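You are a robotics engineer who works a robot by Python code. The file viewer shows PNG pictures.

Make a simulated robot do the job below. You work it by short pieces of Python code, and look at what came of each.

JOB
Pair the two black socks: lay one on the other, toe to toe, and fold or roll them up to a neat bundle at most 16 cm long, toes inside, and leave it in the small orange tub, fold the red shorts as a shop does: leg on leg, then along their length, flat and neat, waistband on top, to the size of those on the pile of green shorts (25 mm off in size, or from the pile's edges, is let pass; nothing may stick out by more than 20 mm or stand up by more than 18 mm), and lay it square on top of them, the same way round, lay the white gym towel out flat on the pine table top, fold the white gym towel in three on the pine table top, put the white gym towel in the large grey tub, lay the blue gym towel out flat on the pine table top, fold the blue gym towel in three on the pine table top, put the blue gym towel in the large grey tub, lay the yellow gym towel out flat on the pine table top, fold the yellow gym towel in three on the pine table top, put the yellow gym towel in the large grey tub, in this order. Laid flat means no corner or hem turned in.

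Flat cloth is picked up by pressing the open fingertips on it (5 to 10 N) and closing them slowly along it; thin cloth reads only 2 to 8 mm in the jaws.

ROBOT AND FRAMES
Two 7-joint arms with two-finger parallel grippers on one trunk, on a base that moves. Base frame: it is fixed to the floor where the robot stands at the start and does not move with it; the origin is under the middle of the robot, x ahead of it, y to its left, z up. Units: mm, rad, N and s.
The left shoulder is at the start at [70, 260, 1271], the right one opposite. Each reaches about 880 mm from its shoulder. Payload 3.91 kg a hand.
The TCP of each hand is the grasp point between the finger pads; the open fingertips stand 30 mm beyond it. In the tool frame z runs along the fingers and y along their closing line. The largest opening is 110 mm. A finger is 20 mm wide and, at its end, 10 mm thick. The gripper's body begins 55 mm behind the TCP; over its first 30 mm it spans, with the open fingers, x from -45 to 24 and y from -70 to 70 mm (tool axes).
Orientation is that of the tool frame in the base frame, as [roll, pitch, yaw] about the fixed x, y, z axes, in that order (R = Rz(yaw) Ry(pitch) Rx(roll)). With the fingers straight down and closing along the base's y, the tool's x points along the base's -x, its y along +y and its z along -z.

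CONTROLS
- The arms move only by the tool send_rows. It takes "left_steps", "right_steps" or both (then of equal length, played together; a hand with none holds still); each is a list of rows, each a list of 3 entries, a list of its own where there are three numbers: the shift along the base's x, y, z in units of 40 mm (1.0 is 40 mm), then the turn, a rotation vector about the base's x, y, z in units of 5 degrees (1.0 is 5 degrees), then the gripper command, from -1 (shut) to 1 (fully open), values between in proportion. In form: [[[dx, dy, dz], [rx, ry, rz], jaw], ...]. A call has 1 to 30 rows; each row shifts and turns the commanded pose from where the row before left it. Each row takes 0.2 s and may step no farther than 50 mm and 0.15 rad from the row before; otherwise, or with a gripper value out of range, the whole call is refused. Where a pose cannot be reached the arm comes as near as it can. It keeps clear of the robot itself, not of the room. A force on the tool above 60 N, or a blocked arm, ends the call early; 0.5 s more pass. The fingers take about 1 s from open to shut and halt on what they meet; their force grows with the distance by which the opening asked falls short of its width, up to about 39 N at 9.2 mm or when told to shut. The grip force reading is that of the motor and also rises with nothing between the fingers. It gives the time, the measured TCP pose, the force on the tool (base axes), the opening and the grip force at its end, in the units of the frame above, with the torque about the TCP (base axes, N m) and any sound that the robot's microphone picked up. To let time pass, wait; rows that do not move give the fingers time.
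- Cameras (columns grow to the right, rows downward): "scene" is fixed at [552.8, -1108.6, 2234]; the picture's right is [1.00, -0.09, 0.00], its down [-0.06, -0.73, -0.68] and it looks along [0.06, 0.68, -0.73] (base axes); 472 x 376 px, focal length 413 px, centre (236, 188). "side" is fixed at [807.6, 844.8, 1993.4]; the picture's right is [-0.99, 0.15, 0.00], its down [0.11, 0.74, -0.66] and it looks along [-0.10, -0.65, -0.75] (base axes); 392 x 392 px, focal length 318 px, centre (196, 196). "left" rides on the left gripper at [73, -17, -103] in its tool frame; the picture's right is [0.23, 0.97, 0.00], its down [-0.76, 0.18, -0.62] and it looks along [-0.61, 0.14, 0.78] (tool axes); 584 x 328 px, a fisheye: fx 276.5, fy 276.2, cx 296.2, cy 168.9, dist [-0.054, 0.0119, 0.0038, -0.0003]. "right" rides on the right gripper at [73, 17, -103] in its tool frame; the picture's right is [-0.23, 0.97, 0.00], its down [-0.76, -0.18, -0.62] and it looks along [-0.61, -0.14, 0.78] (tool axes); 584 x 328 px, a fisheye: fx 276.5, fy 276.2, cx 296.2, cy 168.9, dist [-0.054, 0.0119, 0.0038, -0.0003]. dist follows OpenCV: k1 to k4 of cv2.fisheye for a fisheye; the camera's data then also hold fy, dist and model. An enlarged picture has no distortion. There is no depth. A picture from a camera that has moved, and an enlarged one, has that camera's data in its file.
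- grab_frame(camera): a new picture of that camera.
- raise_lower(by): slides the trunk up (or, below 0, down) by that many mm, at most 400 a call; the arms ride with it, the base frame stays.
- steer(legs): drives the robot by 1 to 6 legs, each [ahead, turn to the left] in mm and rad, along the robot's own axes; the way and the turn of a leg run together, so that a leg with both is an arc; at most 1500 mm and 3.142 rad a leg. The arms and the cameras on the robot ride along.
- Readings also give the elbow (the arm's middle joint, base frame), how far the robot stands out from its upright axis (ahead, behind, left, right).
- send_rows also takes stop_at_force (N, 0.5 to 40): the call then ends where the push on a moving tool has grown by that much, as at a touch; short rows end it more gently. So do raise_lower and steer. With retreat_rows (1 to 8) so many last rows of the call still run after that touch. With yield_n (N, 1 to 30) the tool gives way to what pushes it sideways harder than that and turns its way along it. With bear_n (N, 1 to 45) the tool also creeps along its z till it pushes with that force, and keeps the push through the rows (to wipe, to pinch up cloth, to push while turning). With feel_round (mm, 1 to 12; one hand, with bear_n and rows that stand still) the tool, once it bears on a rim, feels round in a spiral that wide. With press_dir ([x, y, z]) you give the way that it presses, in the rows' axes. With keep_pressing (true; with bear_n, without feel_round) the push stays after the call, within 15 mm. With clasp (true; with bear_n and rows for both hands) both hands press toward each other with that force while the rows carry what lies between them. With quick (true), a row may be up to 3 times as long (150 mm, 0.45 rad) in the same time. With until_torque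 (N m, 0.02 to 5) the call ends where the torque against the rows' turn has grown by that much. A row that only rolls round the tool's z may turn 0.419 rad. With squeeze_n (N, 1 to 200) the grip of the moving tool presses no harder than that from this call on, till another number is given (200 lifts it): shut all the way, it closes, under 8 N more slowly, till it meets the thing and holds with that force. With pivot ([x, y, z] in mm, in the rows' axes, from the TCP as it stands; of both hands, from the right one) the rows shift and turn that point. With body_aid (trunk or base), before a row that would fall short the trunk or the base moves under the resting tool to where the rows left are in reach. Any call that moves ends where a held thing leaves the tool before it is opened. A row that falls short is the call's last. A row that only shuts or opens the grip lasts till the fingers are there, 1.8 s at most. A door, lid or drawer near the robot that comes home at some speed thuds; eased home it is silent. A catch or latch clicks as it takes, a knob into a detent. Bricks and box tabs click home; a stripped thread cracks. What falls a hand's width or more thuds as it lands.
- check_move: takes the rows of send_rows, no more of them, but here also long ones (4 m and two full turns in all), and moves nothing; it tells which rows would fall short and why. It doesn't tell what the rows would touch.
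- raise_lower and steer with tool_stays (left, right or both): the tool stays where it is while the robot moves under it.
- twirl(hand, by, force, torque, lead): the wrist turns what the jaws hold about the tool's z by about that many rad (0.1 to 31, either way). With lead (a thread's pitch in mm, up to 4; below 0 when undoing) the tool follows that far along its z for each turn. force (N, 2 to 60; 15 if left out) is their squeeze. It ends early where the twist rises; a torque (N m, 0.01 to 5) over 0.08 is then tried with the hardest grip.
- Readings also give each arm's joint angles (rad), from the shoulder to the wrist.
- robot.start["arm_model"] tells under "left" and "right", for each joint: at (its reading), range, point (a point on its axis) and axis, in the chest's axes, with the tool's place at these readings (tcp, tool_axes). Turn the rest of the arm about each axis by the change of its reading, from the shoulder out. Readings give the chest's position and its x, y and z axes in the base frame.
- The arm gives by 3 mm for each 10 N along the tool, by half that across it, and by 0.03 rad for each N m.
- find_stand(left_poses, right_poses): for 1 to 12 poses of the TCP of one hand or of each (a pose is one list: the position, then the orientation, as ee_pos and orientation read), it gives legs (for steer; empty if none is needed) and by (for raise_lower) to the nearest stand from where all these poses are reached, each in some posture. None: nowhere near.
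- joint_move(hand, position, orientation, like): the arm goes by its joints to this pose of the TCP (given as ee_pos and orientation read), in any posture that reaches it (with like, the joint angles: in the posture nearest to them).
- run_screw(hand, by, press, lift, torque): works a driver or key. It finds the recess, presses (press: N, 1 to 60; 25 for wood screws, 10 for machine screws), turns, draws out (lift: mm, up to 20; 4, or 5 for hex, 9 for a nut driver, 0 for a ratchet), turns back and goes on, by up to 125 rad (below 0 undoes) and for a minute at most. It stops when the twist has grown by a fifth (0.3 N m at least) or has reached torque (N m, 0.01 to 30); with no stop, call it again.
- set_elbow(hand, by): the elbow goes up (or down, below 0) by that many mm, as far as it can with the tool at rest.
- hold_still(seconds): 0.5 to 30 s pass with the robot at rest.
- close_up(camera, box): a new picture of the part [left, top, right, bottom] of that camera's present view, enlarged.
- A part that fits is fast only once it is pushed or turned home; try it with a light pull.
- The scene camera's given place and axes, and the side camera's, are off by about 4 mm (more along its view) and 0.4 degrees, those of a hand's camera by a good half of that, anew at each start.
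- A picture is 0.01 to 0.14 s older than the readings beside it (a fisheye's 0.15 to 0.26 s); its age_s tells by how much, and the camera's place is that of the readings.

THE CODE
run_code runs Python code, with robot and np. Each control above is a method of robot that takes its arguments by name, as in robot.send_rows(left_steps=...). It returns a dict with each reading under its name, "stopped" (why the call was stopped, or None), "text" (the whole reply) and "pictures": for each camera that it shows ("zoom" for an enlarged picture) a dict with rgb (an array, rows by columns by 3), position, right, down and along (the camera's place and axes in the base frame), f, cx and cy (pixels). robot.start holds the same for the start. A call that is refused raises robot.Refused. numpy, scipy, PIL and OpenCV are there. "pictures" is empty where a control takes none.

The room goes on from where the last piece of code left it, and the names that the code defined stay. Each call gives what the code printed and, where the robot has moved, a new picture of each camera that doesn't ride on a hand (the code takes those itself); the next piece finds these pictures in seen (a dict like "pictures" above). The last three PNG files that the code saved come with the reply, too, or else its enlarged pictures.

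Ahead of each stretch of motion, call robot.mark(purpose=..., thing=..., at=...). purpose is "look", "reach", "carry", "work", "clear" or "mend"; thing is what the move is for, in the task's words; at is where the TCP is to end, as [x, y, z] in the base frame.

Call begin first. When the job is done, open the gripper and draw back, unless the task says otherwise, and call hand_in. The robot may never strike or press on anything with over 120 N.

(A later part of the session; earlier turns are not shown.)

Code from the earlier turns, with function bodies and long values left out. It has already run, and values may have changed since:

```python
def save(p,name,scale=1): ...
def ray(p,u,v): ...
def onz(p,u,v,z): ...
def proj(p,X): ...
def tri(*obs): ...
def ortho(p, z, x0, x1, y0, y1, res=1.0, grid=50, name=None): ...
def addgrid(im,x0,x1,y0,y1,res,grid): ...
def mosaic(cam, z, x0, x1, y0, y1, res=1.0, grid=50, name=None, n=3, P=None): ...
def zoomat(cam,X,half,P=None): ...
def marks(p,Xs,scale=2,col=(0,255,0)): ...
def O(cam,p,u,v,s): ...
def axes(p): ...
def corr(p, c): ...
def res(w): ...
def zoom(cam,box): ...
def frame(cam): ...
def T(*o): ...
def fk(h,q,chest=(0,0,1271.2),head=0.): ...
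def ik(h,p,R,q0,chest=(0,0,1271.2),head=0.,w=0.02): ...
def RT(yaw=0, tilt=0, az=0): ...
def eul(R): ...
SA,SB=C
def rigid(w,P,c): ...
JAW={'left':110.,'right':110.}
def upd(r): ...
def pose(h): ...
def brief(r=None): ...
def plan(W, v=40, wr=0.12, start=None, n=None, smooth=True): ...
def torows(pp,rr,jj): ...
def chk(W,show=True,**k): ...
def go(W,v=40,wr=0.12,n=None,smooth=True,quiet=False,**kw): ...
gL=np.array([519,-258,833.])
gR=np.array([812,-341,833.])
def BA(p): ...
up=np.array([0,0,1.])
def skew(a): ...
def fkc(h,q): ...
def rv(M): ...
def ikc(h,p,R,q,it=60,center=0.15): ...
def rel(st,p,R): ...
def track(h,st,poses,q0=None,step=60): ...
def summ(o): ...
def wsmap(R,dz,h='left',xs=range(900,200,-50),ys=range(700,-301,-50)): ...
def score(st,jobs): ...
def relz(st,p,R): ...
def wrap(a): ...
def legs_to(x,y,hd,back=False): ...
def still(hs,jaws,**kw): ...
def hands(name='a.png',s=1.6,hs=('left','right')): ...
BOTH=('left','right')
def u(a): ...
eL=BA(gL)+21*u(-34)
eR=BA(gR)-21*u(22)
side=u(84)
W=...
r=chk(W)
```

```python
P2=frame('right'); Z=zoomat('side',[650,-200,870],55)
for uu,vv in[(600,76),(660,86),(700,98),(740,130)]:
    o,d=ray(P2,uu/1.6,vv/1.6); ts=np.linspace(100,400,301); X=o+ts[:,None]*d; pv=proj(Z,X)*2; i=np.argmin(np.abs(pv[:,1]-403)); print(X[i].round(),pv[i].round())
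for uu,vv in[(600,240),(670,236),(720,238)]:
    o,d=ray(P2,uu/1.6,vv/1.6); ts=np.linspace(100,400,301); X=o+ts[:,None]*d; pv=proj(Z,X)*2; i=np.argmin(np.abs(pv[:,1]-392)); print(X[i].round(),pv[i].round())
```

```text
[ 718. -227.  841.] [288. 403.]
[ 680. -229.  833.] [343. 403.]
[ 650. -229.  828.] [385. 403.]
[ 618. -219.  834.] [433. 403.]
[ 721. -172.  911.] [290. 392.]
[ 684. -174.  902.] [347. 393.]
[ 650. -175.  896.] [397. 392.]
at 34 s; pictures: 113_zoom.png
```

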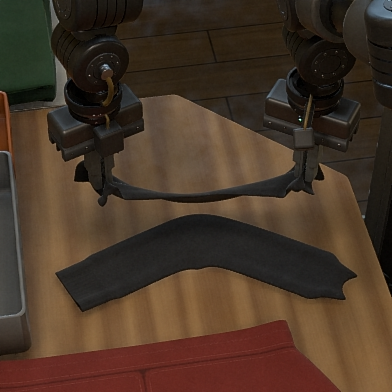

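```python
robot.mark(purpose='carry',thing='black sock',at=(eL+5*up).tolist())
path=[(-58,103),(-30,76),(-8,40),(0,5)]
go({'left':[(eL+a*side+b*up,RT(-124),0) for a,b in path],'right':[(eR+a*side+b*up,RT(112),0) for a,b in path]},v=15)
a3=np.c_[SA,np.full(len(SA),803)][::25]
save(np.vstack([marks(frame('left'),a3,1.6),marks(frame('right'),a3,1.6)]),'a.png')
save(marks(zoomat('side',[650,-150,830],50),a3,2),'b.png')
```

```text
t 36.2 stopped: None | base [259.9, -430.9, 0.599] chest z 1271.0
  left [516.8, -104.7, 838.2] [-179.8    0.2   56. ] F [0.0, 0.1, -0.1] w 3.6 gf 39.0 elb [441.0, 86.0, 1217.0] q [ 1.47  0.25 -2.11  1.96 -1.08 -0.29  0.47]
  right [782.7, -131.4, 837.7] [-180.    0.  -68.] F [-0.4, -0.2, 0.4] w 3.9 gf 39.0 elb [728.0, -339.0, 1211.0] q [ 1.46 -0.13 -2.19  0.88 -1.02  0.28  1.34]
  >> left joints allow a turn about the tool's z of: [3.491, -2.618] | right joints allow a turn about the tool's z of: [2.269, -4.538]
  off: {'left': [0.8, -0.3, 0.2], 'right': [0.6, -0.4, -0.3]} 11 rows
at 36 s; pictures: scene, side, a.png, b.png
```

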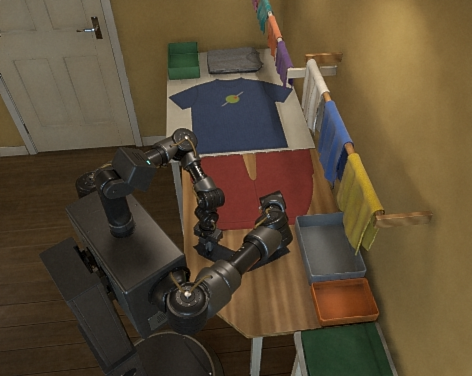

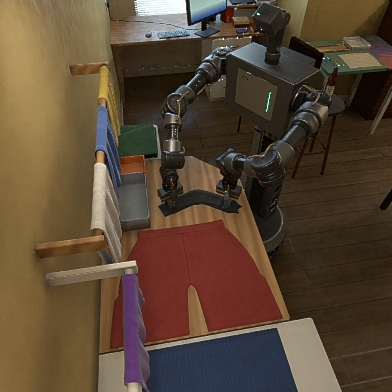

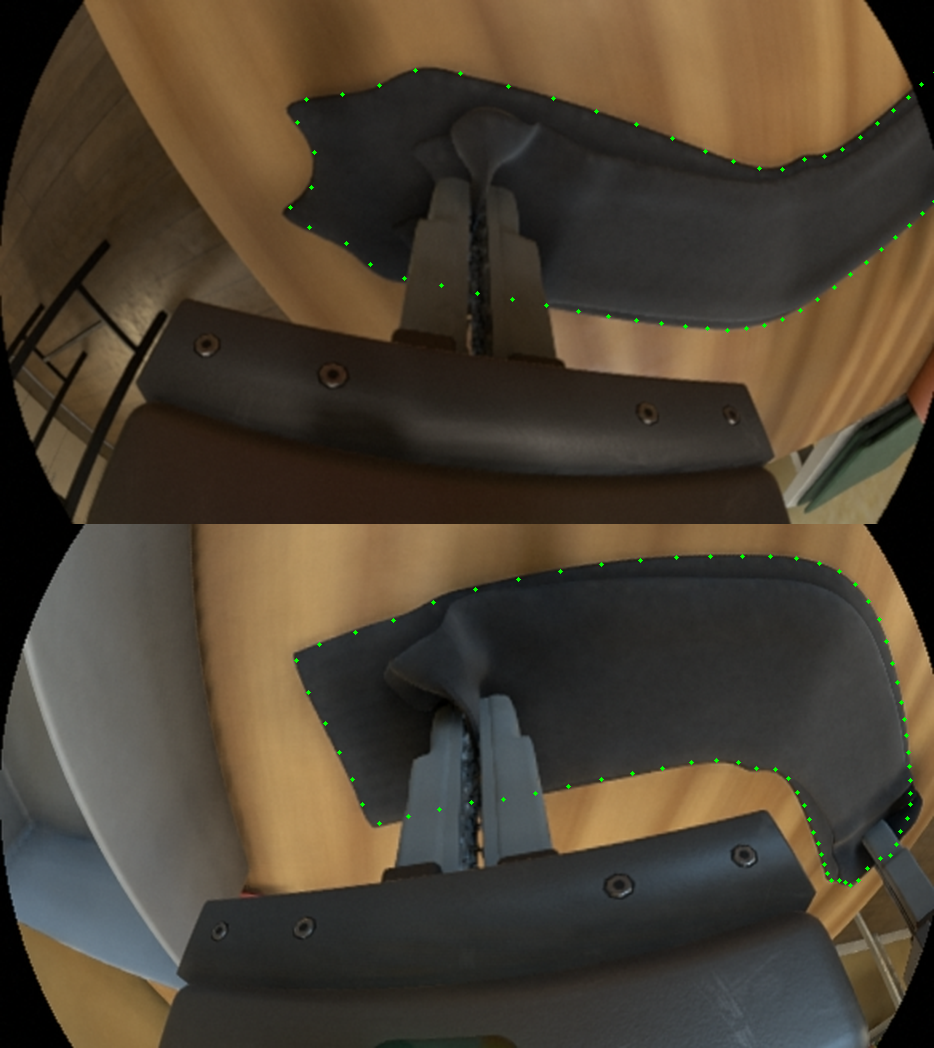

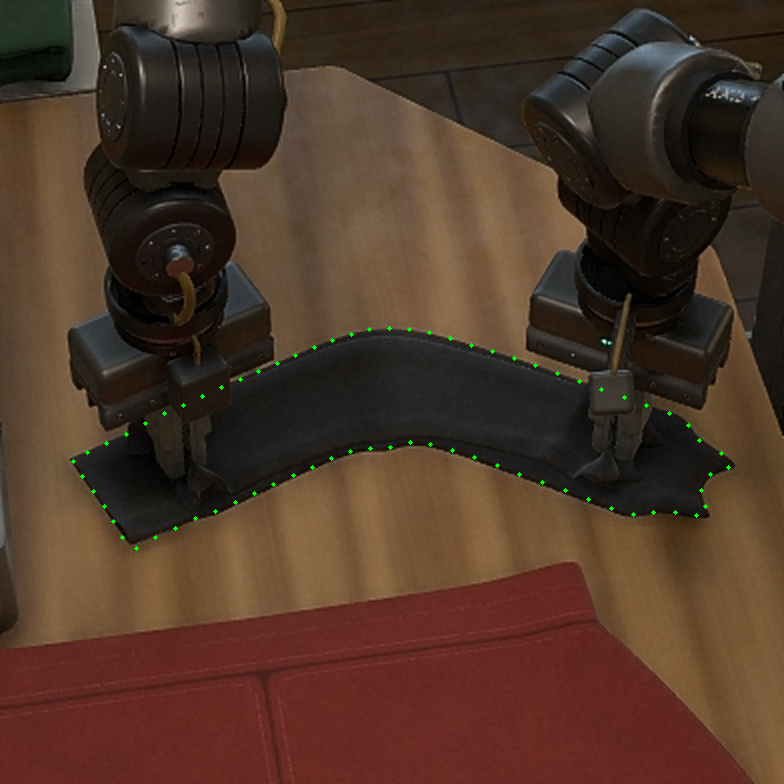

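```python
robot.mark(purpose='clear',thing='black sock',at=(eL-24*u(-34)+3*up).tolist())
go({'left':[(eL+3*up,None,0),(eL-24*u(-34)+3*up,None,52)],'right':[(eR+3*up,None,0),(eR+24*u(22)+3*up,None,52)]},n=[1,8],smooth=False)
save(np.vstack([marks(frame('left'),a3,1.6),marks(frame('right'),a3,1.6)]),'a.png')
save(marks(zoomat('side',[650,-150,830],50),a3,2),'b.png')
```

```text
t 38.6 stopped: None | base [259.9, -430.9, 0.599] chest z 1271.0
  left [495.7, -91.0, 836.0] [180.    0.2  56.2] F [0.4, -0.2, 0.4] w 52.5 gf 0.7 elb [424.0, 102.0, 1215.0] q [ 1.46  0.31 -2.13  2.01 -1.07 -0.33  0.46]
  right [804.0, -123.0, 836.5] [179.7   0.5 -67.8] F [-0.5, -0.5, 0.5] w 52.0 gf 0.1 elb [713.0, -328.0, 1201.0] q [ 1.43 -0.18 -2.25  0.69 -1.    0.4   1.25]
  >> left joints allow a turn about the tool's z of: [3.491, -2.618] | right joints allow a turn about the tool's z of: [2.269, -4.538]
  off: {'left': [-0.4, -0.1, 0.0], 'right': [-0.3, -1.0, 0.5]} 9 rows
at 39 s; pictures: scene, side, a.png, b.png
```

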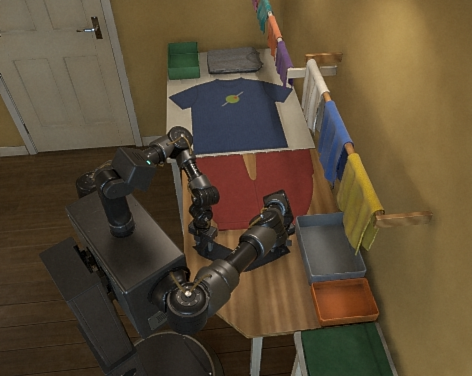

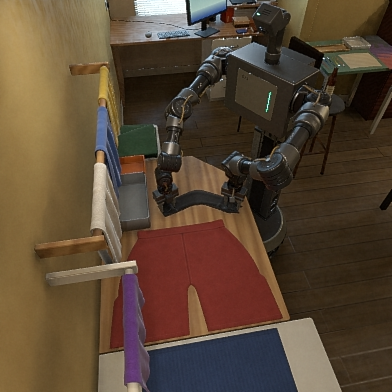

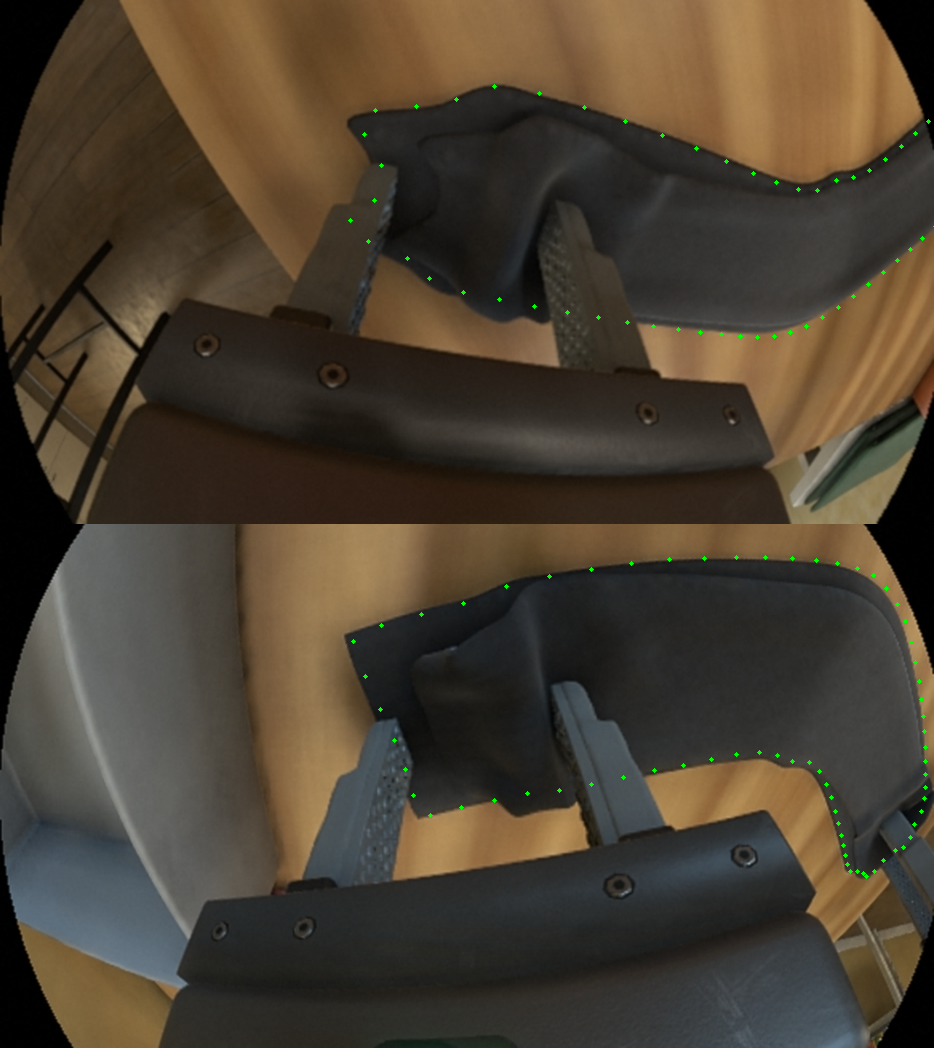

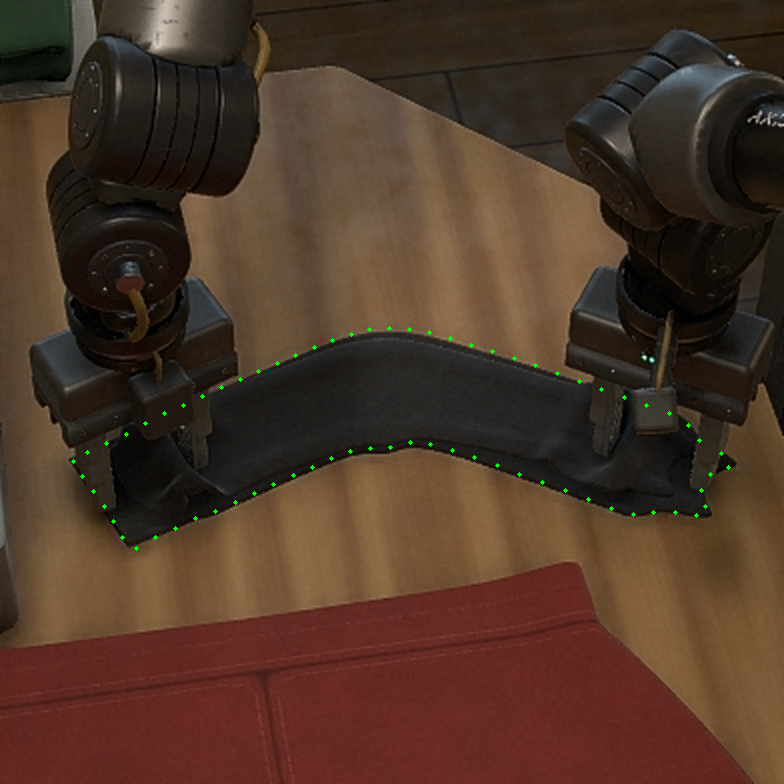

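```python
pl=pose('left')[0]; pr=pose('right')[0]
W={'left':[(pl-12*u(-34)+1.5*up,None,52),(pl-38*u(-34)+1.5*up,None,52),(pl-42*u(-34)+35*up,None,52)],
   'right':[(pr+12*u(22)+1.0*up,None,40),(pr+28*u(22)+1.0*up,None,30),(pr+24*u(22)+35*up,None,30)]}
r=chk(W,n=[2,4,2])
if 'short' not in r['text']:
    robot.mark(purpose='work',thing='black sock',at=W['left'][-1][0].tolist())
    go(W,n=[2,4,2])
    save(np.vstack([marks(frame('left'),a3,1.6),marks(frame('right'),a3,1.6)]),'a.png')
    save(marks(zoomat('side',[650,-150,830],50),a3,2),'b.png')
```

```text
8 rows: every row is in reach
t 41.1 stopped: None | base [259.9, -430.9, 0.599] chest z 1271.1
  left [460.4, -67.3, 871.1] [-179.9    0.2   56.2] F [0.0, -0.2, -0.2] w 52.5 gf 0.1 elb [395.0, 130.0, 1247.0] q [ 1.55  0.41 -2.15  2.18 -1.08 -0.33  0.5 ]
  right [826.8, -113.9, 870.7] [ 1.797e+02  1.000e-01 -6.780e+01] F [-0.1, -0.4, 0.4] w 29.1 gf 0.0 elb [697.0, -313.0, 1209.0] q [ 1.46 -0.24 -2.32  0.52 -1.06  0.55  1.16]
  >> left joints allow a turn about the tool's z of: [3.491, -2.443] | right joints allow a turn about the tool's z of: [1.92, -4.363]
  off: {'left': [-0.5, 0.2, 0.1], 'right': [0.5, 0.1, -0.8]} 8 rows
at 41 s; pictures: scene, side, a.png, b.png
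```

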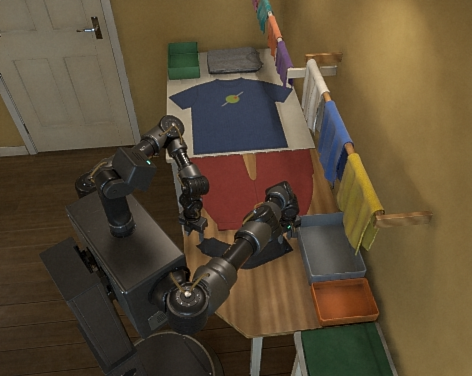

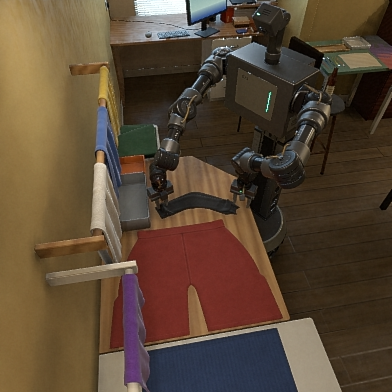

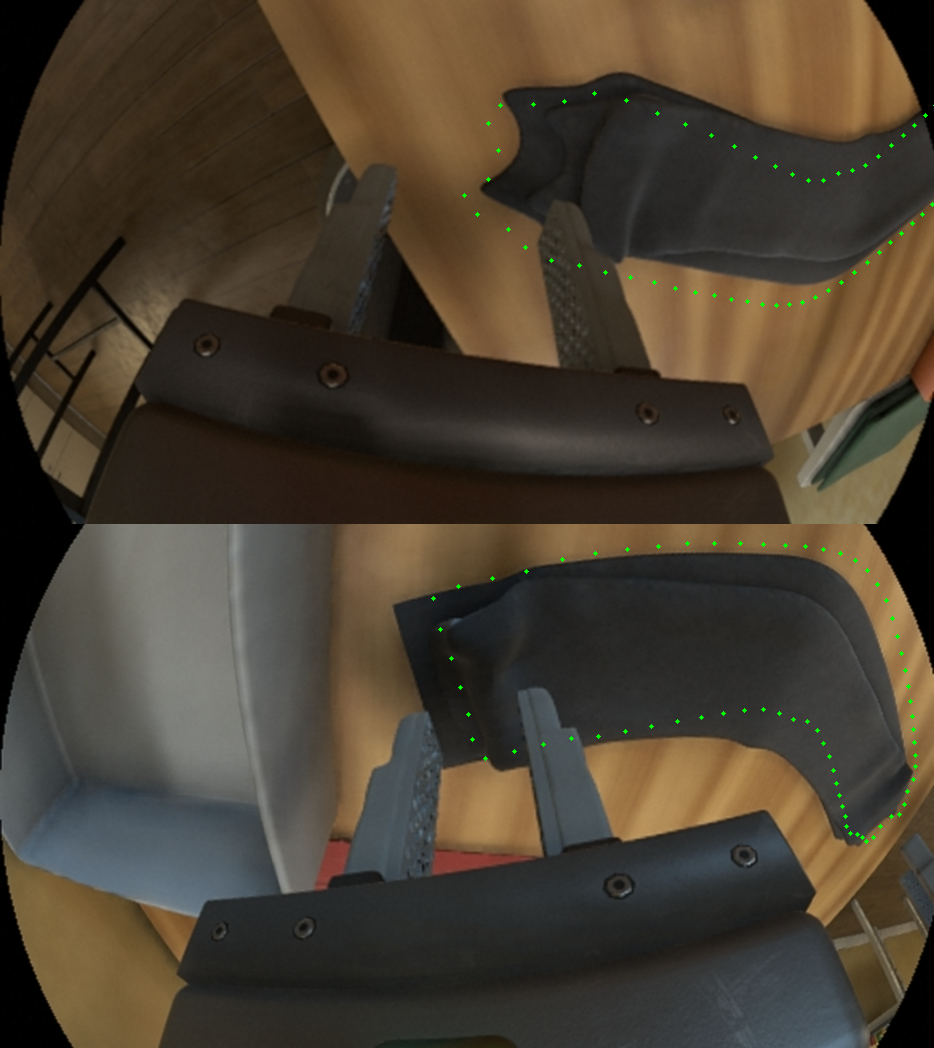

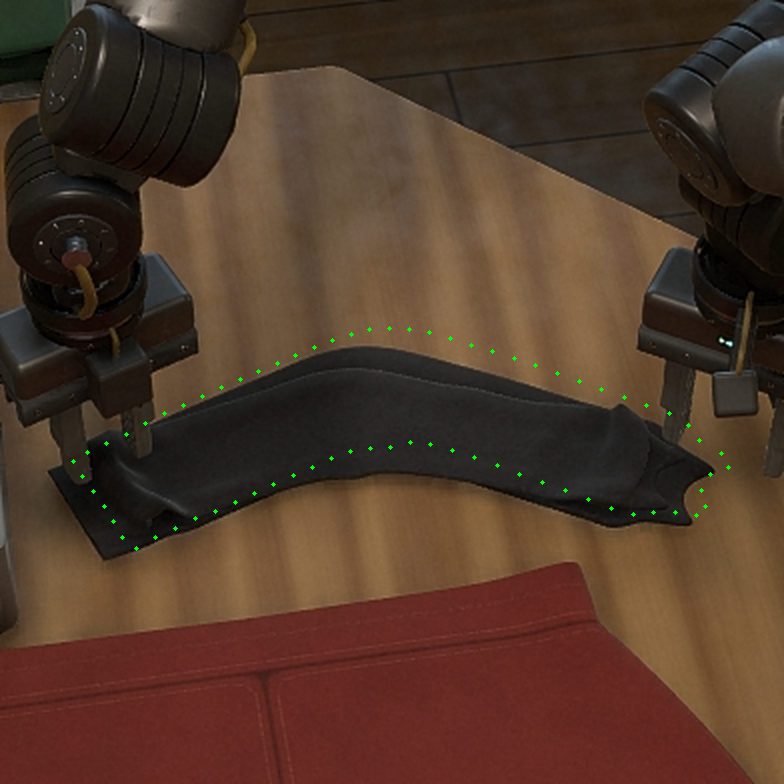

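```python
def bright(im,g=0.55): return (255*(im/255.)**g).astype(np.uint8)
im=mosaic('side',806,420,920,-260,0,res=0.5,grid=0,n=2)
im2=mosaic('left',806,420,920,-260,0,res=0.5,grid=0,n=2)
im3=mosaic('right',806,420,920,-260,0,res=0.5,grid=0,n=2)
save(np.hstack([addgrid(bright(i),420,920,-260,0,.5,20) for i in(im,im2,im3)]),'a.png')
```

```text
at 41 s; pictures: a.png
```

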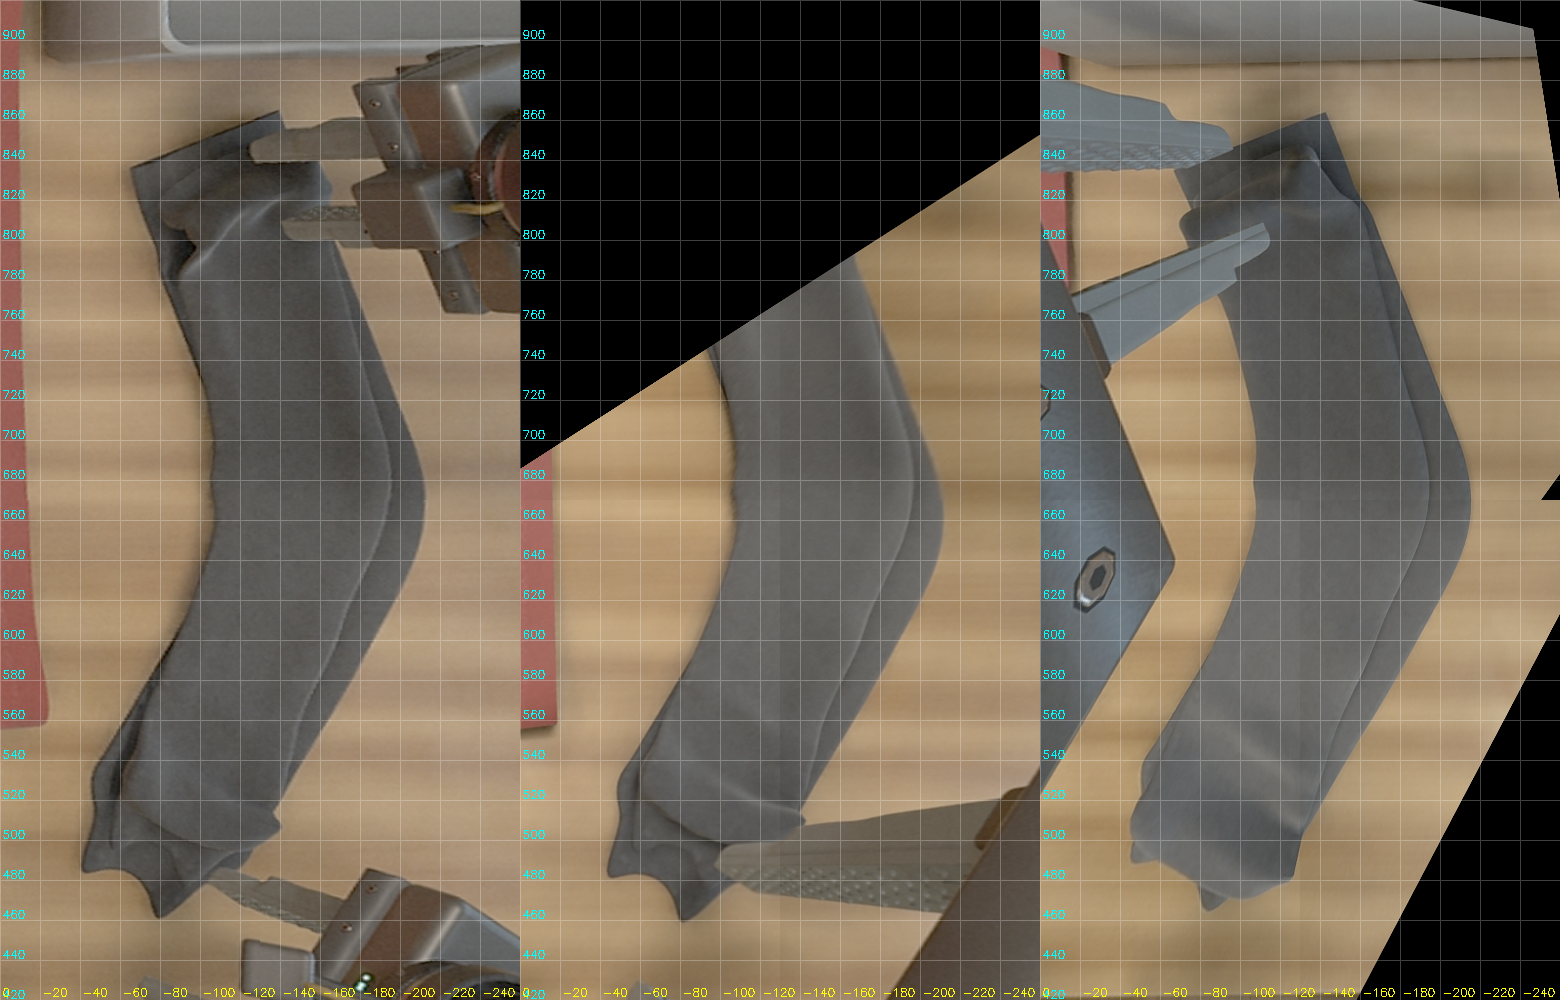

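```python
def tcp_of(tip,R): return np.array(tip,float)-30*R[:,2]
RL=RT(-121,5,-31)
inner=np.array([480,-66,806.])+58*u(-31)
yo=RL[:,1]*np.sign(RL[:,1]@u(149))   # along the closing line, toward the outer finger
g0=tcp_of(inner+32*yo,RL); g1=tcp_of(inner+4*yo,RL); print(inner,g0,g1)
F1=np.array([607,-138,806.]); E1=np.array([682,-158,818.])
arc=[(tcp_of(inner+12*u(-31)+45*up,RT(-121)),RT(-121),0),(tcp_of(F1-12*u(-25)+80*up,RT(-116)),RT(-116),0),(tcp_of(F1+48*u(-15)+58*up,RT(-108)),RT(-108),0),(tcp_of(E1,RT(-100,8,170)),RT(-100,8,170),0)]
chk({'left':[(g0+20*up,RL,64),(g0,RL,64),(g1,RL,0)]+arc})
robot.mark(purpose='reach',thing='black socks',at=g0.tolist())
go({'left':[(g0+25*up,RL,64),(g0+5*up,RL,64)]},v=20)
hands(hs=('left',),s=2)
```

```text
[529.71570344 -95.87220834 806.        ] [500.14951521 -78.10705018 833.09685717] [524.05886978 -92.47323977 835.53721797]
12 rows: left hand would fall short: row 11, 12 (row 11: the arm would meet the other arm; short by 17.0 mm and 0.07 rad; the last pose is in reach with the trunk moved by 50.0 mm; with body_aid the robot looks for a place from which the rows are in reach)
t 42.6 stopped: None | base [259.9, -430.9, 0.599] chest z 1271.1
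  left [500.3, -78.2, 838.0] [175.1  -0.3  59. ] F [-0.2, 0.5, 0.2] w 64.5 gf 0.0 elb [398.0, 123.0, 1214.0] q [ 1.46  0.4  -2.12  2.03 -1.   -0.39  0.41]
  right [826.8, -113.6, 871.6] [ 1.797e+02  1.000e-01 -6.780e+01] F [-0.3, -0.3, 0.2] w 29.1 gf 0.0 elb [697.0, -312.0, 1209.0] q [ 1.46 -0.24 -2.32  0.51 -1.06  0.55  1.16]
  >> left joints allow a turn about the tool's z of: [3.491, -2.618]
  off: {'left': [0.2, -0.1, -0.1]} 4 rows
at 43 s; pictures: scene, side, a.png
```

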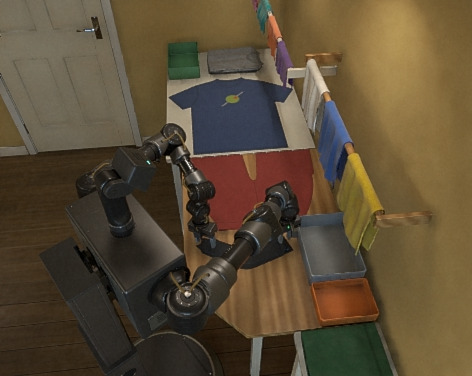

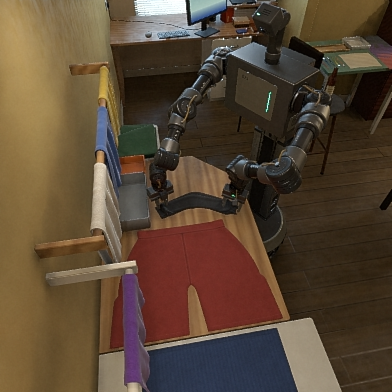

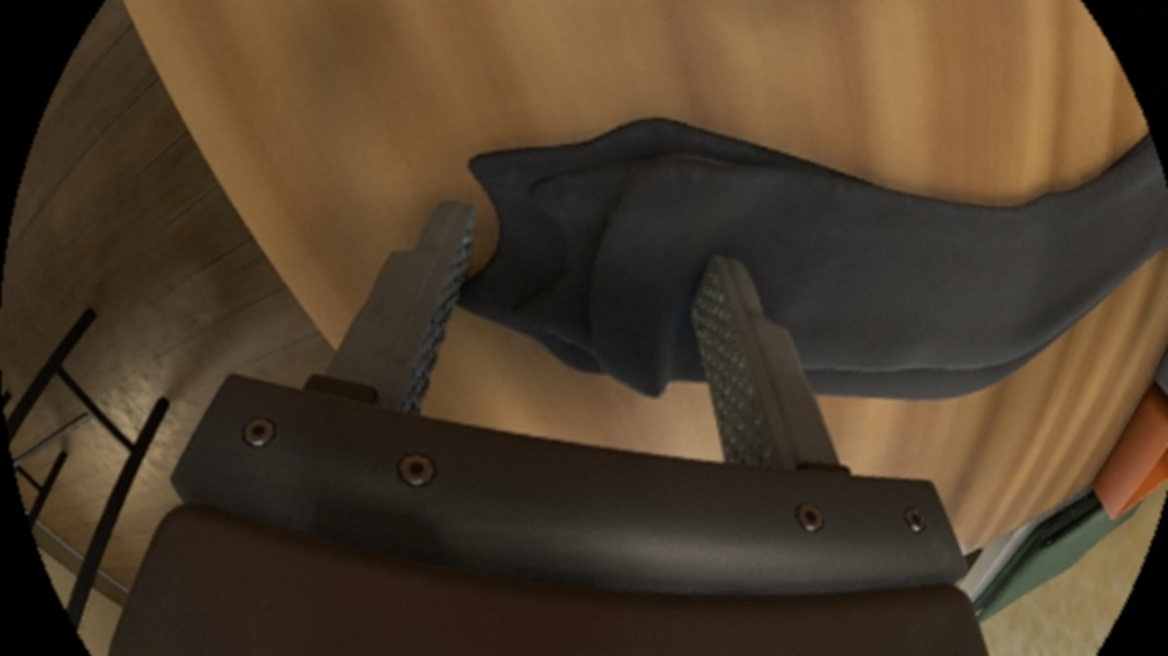

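```python
def pinch(hs,w,shift={},pre=4,n=9,post=2,f=7,**kw):
    rows={}
    for h in hs:
        w0=w[h] if isinstance(w,dict) else w
        d=np.array(shift.get(h,np.zeros(3)),float)/n/40
        rows[h+'_steps']=[[[0,0,0],[0,0,0],float(w0/55-1)]]*pre+[[d.tolist(),[0,0,0],float(j/55-1)] for j in np.linspace(w0,0,n+1)[1:]]+[[[0,0,0],[0,0,0],-1.]]*post
        JAW[h]=0
    r=upd(robot.send_rows(bear_n=f,**rows,**kw)); brief(r); return r
robot.mark(purpose='reach',thing='black socks',at=g1.tolist())
pinch(['left'],64,{'left':g1-g0},pre=5)
hands(hs=('left',),s=2); save(bright(zoomat('side',[600,-120,830],45)['rgb']),'b.png',2)
```

```text
t 45.9 stopped: None | base [259.9, -430.9, 0.599] chest z 1271.1
  left [524.8, -93.1, 833.3] [175.   -0.2  58.9] F [-2.1, 0.8, 6.6] w 5.2 gf 29.0 elb [417.0, 107.0, 1208.0] q [ 1.44  0.33 -2.09  1.96 -1.   -0.36  0.41]
  right [826.5, -113.7, 871.8] [ 1.797e+02  1.000e-01 -6.780e+01] F [0.0, -0.4, 0.2] w 29.1 gf 0.1 elb [697.0, -312.0, 1209.0] q [ 1.46 -0.24 -2.32  0.51 -1.06  0.55  1.16]
  >> left joints allow a turn about the tool's z of: [3.491, -2.618]
at 46 s; pictures: scene, side, a.png, b.png
```

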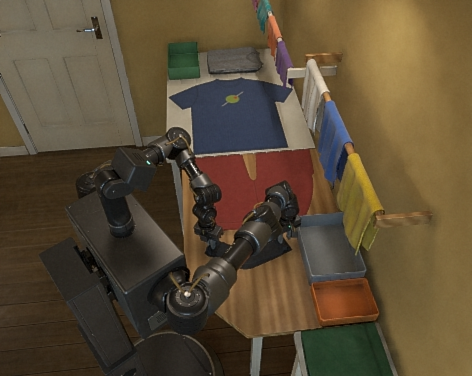

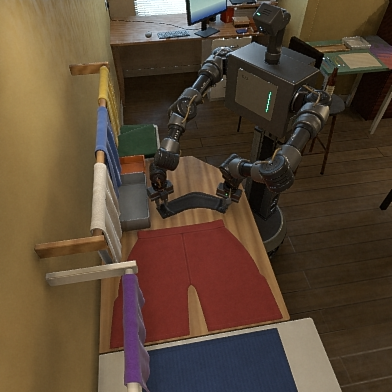

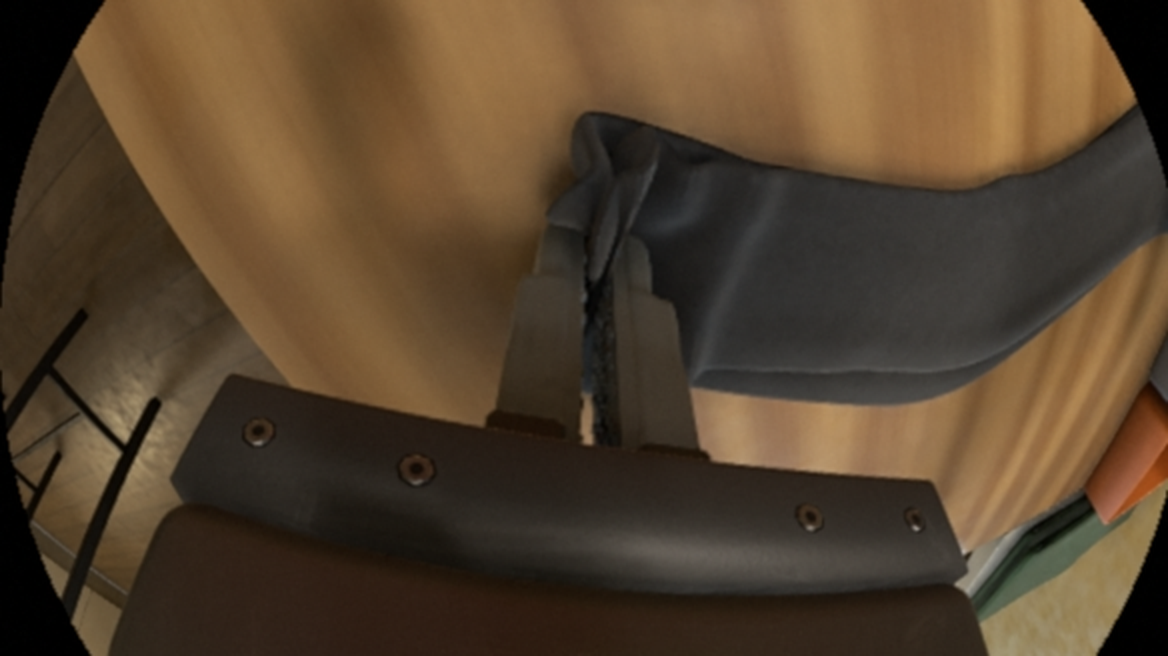

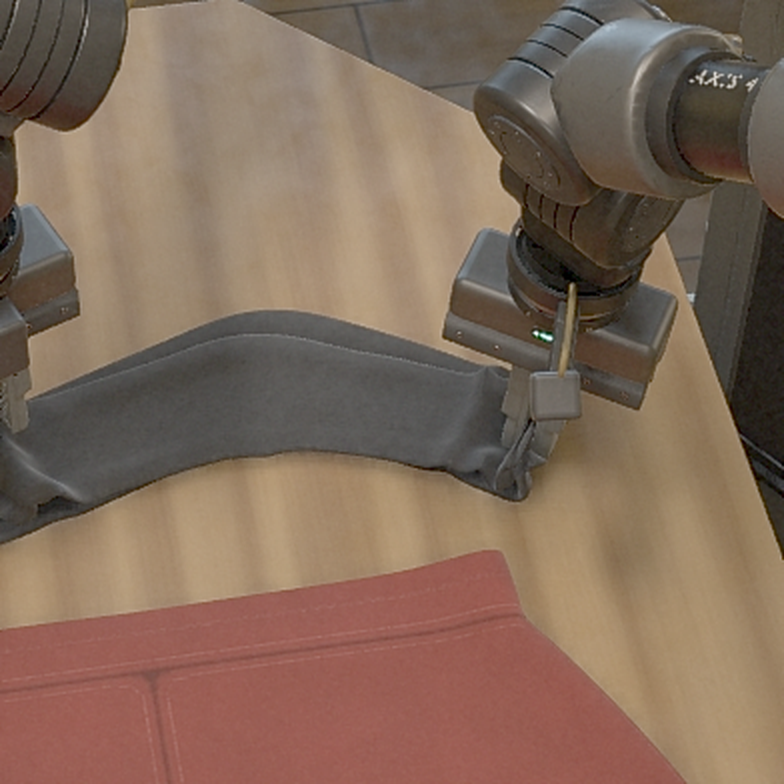

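```python
pr,Rr=pose('right')
arc=[(tcp_of(inner+8*u(-31)+45*up,RT(-121)),RT(-121),0),(tcp_of(F1-18*u(-25)+82*up,RT(-116)),RT(-116),0),(tcp_of(F1+44*u(-15)+62*up,RT(-108)),RT(-108),0),(tcp_of(E1+4*up,RT(-100,8,170)),RT(-100,8,170),0)]
rw=[(np.array([828,-160,885.]),RT(110),40),(np.array([830,-215,895.]),RT(110),50),(np.array([832,-250,900.]),RT(110),55),(np.array([832,-260,900.]),RT(110),55)]
W={'left':arc,'right':rw}
r=chk(W,v=18)
if 'short' not in r['text']:
    robot.mark(purpose='work',thing='black socks',at=arc[-1][0].tolist())
    go(W,v=18)
    hands(); save(bright(zoomat('side',[700,-140,830],40)['rgb']),'b.png',2)
```

```text
16 rows: every row is in reach
t 49.9 stopped: None | base [259.9, -430.9, 0.599] chest z 1271.6
  left [686.3, -158.9, 850.4] [-172.5    0.    79.9] F [0.3, -0.4, 0.2] w 4.9 gf 28.7 elb [531.0, -65.0, 1215.0] q [ 1.45 -0.22 -2.06  1.08 -1.22  0.18  0.56]
  right [832.1, -259.3, 899.0] [-180.     0.4  -70.1] F [-0.1, -0.3, 0.2] w 55.1 gf 0.0 elb [821.0, -475.0, 1263.0] q [ 1.58  0.32 -2.02  1.43 -1.12  0.07  1.38]
  >> left joints allow a turn about the tool's z of: [3.84, -2.618] | right joints allow a turn about the tool's z of: [1.745, -4.538]
  off: {'left': [0.2, -0.2, -1.3], 'right': [0.1, 0.7, -1.0]} 16 rows
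at 50 s; pictures: scene, side, a.png, b.png
```

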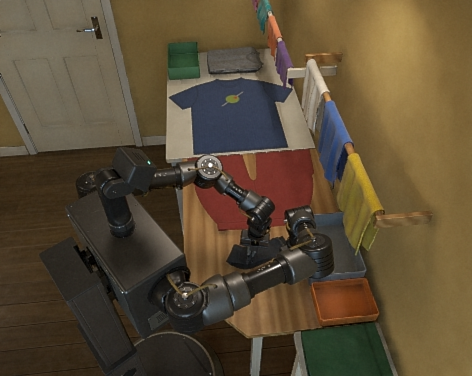

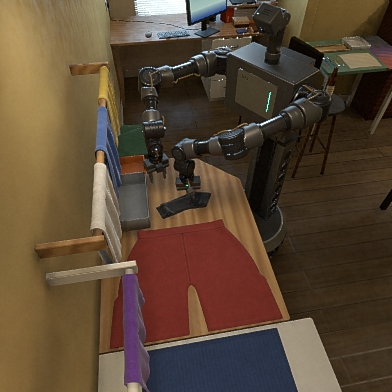

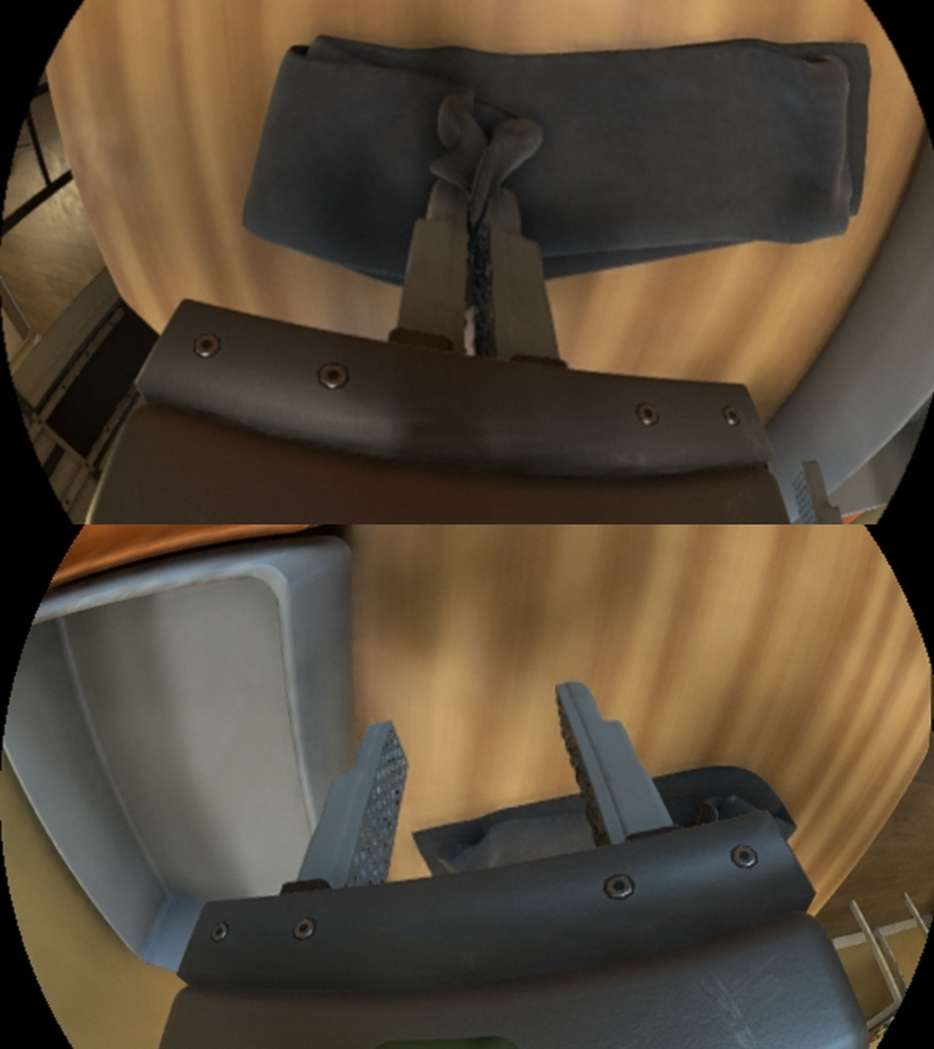

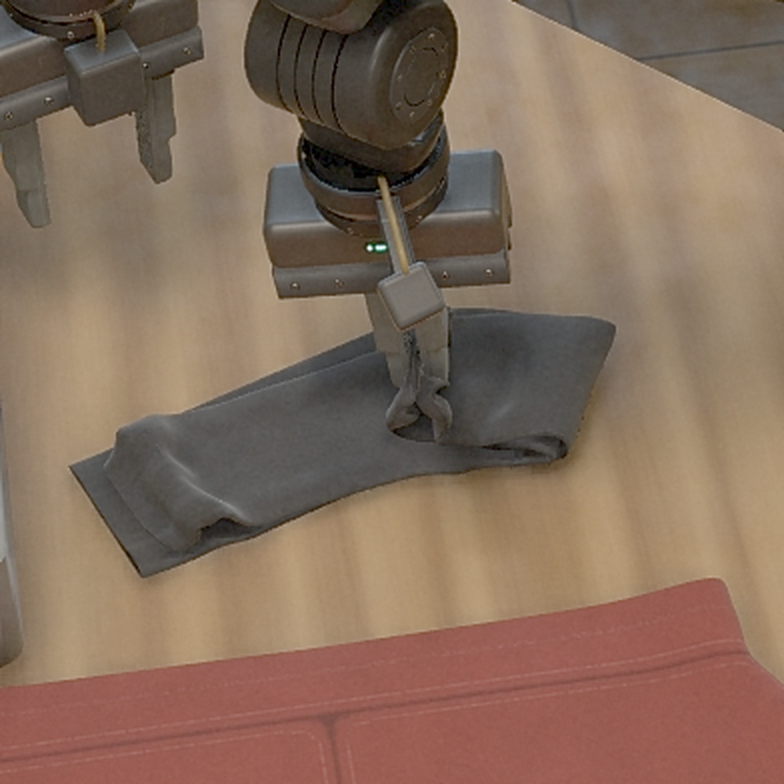

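```python
pl,Rl=pose('left')
robot.mark(purpose='clear',thing='black socks',at=[560,0,960])
go({'left':[(pl+[0,0,-3],None,0),(pl+[9,-1,-3],None,34),(pl+[14,0,45],None,40),([560,0,960],RT(-100),60)]},n=[1,4,2,7])
im=mosaic('side',810,560,920,-260,0,res=0.5,grid=0,n=1)
im2=mosaic('scene',810,560,920,-260,0,res=0.5,grid=0,n=1)
save(np.hstack([addgrid(bright(i),560,920,-260,0,.5,20) for i in(im,im2)]),'a.png')
save(bright(zoomat('side',[700,-140,830],35)['rgb']),'b.png',2)
```

```text
t 53.4 stopped: None | base [259.9, -430.9, 0.599] chest z 1270.7
  left [560.0, 0.4, 959.9] [-1.797e+02  1.000e-01  8.020e+01] F [-0.1, -0.4, -0.3] w 60.1 gf 0.0 elb [391.0, 129.0, 1324.0] q [ 1.76  0.42 -2.05  1.88 -1.14  0.05  0.66]
  right [831.7, -259.7, 899.6] [-180.     0.3  -70. ] F [-0.1, -0.4, 0.3] w 55.1 gf 0.1 elb [822.0, -476.0, 1263.0] q [ 1.59  0.32 -2.02  1.44 -1.13  0.07  1.38]
  >> left joints allow a turn about the tool's z of: [3.665, -2.269]
  off: {'left': [0.0, 0.4, -0.1]} 15 rows
at 53 s; pictures: scene, side, a.png, b.png
```

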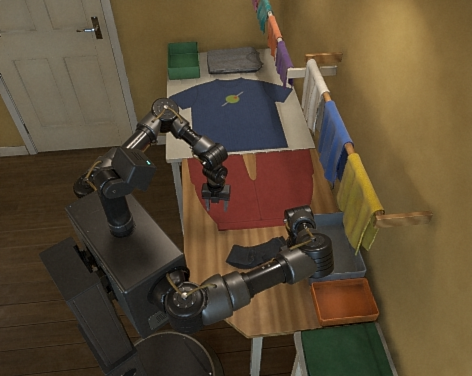

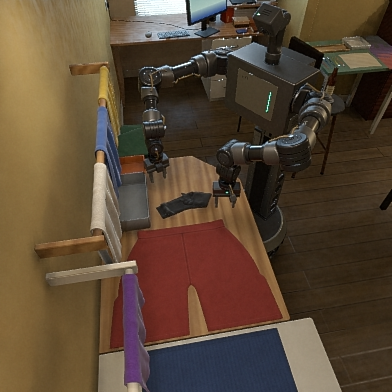

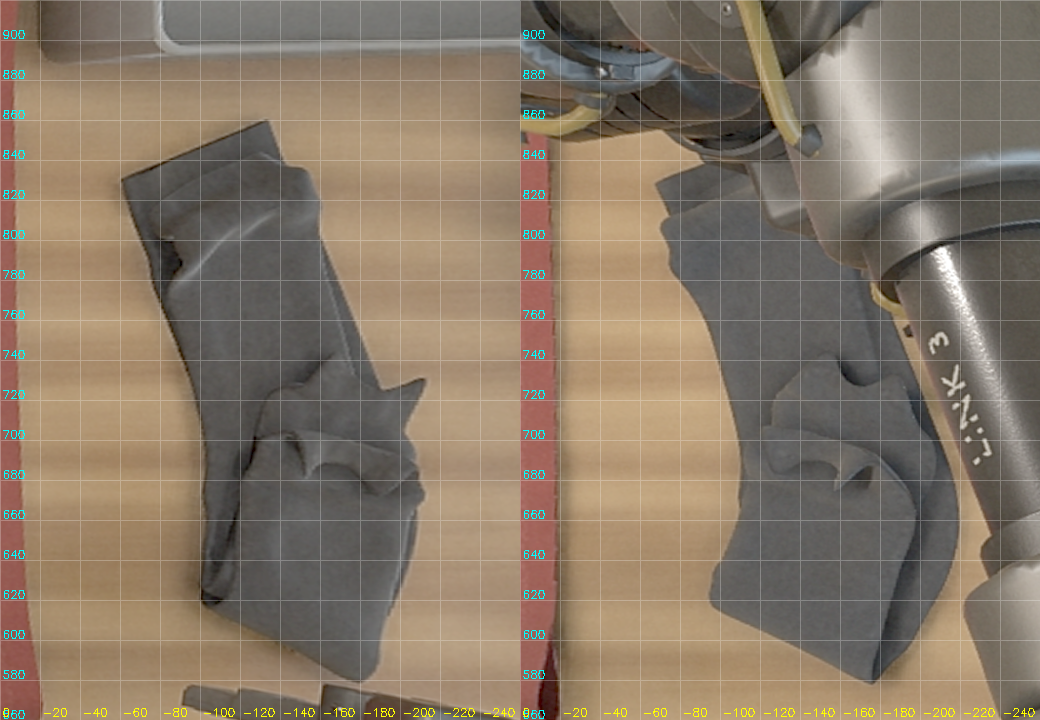

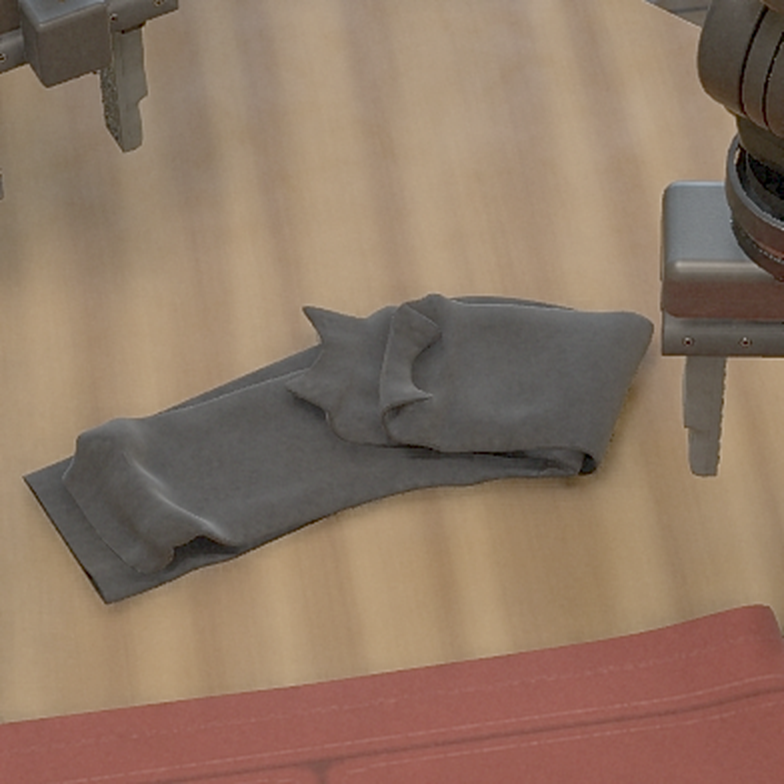

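```python
RR=RT(112,5,202)
inner=np.array([845,-97,806.])-60*u(22)
yo=RR[:,1]*np.sign(RR[:,1]@u(22))
g0=tcp_of(inner+33*yo,RR); g1=tcp_of(inner+4*yo,RR); print(inner,g0,g1)
F2=np.array([710,-150,806.]); E2=np.array([644,-149,826.])
for lean in(35,25,15):
    Re=RT(90,lean,0)
    arc=[(tcp_of(inner-8*u(22)+42*up,RT(110)),RT(110),0),(tcp_of(F2+22*u(20)+78*up,RT(102,lean*.3,10)),RT(102,lean*.3,10),0),(tcp_of(F2-35*u(0)+68*up,RT(94,lean*.7,0)),RT(94,lean*.7,0),0),(tcp_of(E2,Re),Re,0),(tcp_of(E2+[-45,0,15],Re),Re,0)]
    chk({'right':[(g0+50*up,RR,66),(g0,RR,66),(g1,RR,0)]+arc})
```

```text
[ 789.36896873 -119.4763956   806.        ] [ 822.27388677 -106.18194575  833.00970143] [ 795.48787321 -117.00419772  835.53721797]
20 rows: right hand would fall short: row 6, 7, 8, 18, 19, 20 (row 6: joint 3 at its end (1 is at the shoulder); short by 3.0 mm and 0.0 rad; the last pose is in reach with the trunk moved by 50.0 mm; with body_aid the robot looks for a place from which the rows are in reach)
19 rows: right hand would fall short: row 6, 7, 8, 19 (row 6: joint 3 at its end (1 is at the shoulder); short by 3.0 mm and 0.0 rad; the last pose is in reach with the trunk moved by 50.0 mm; with body_aid the robot looks for a place from which the rows are in reach)
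19 rows: right hand would fall short: row 6, 7, 8 (row 6: joint 3 at its end (1 is at the shoulder); short by 3.0 mm and 0.0 rad; another posture of the arm reaches the last pose; with body_aid the robot looks for a place from which the rows are in reach)
at 53 s; pictures: scene, side
```

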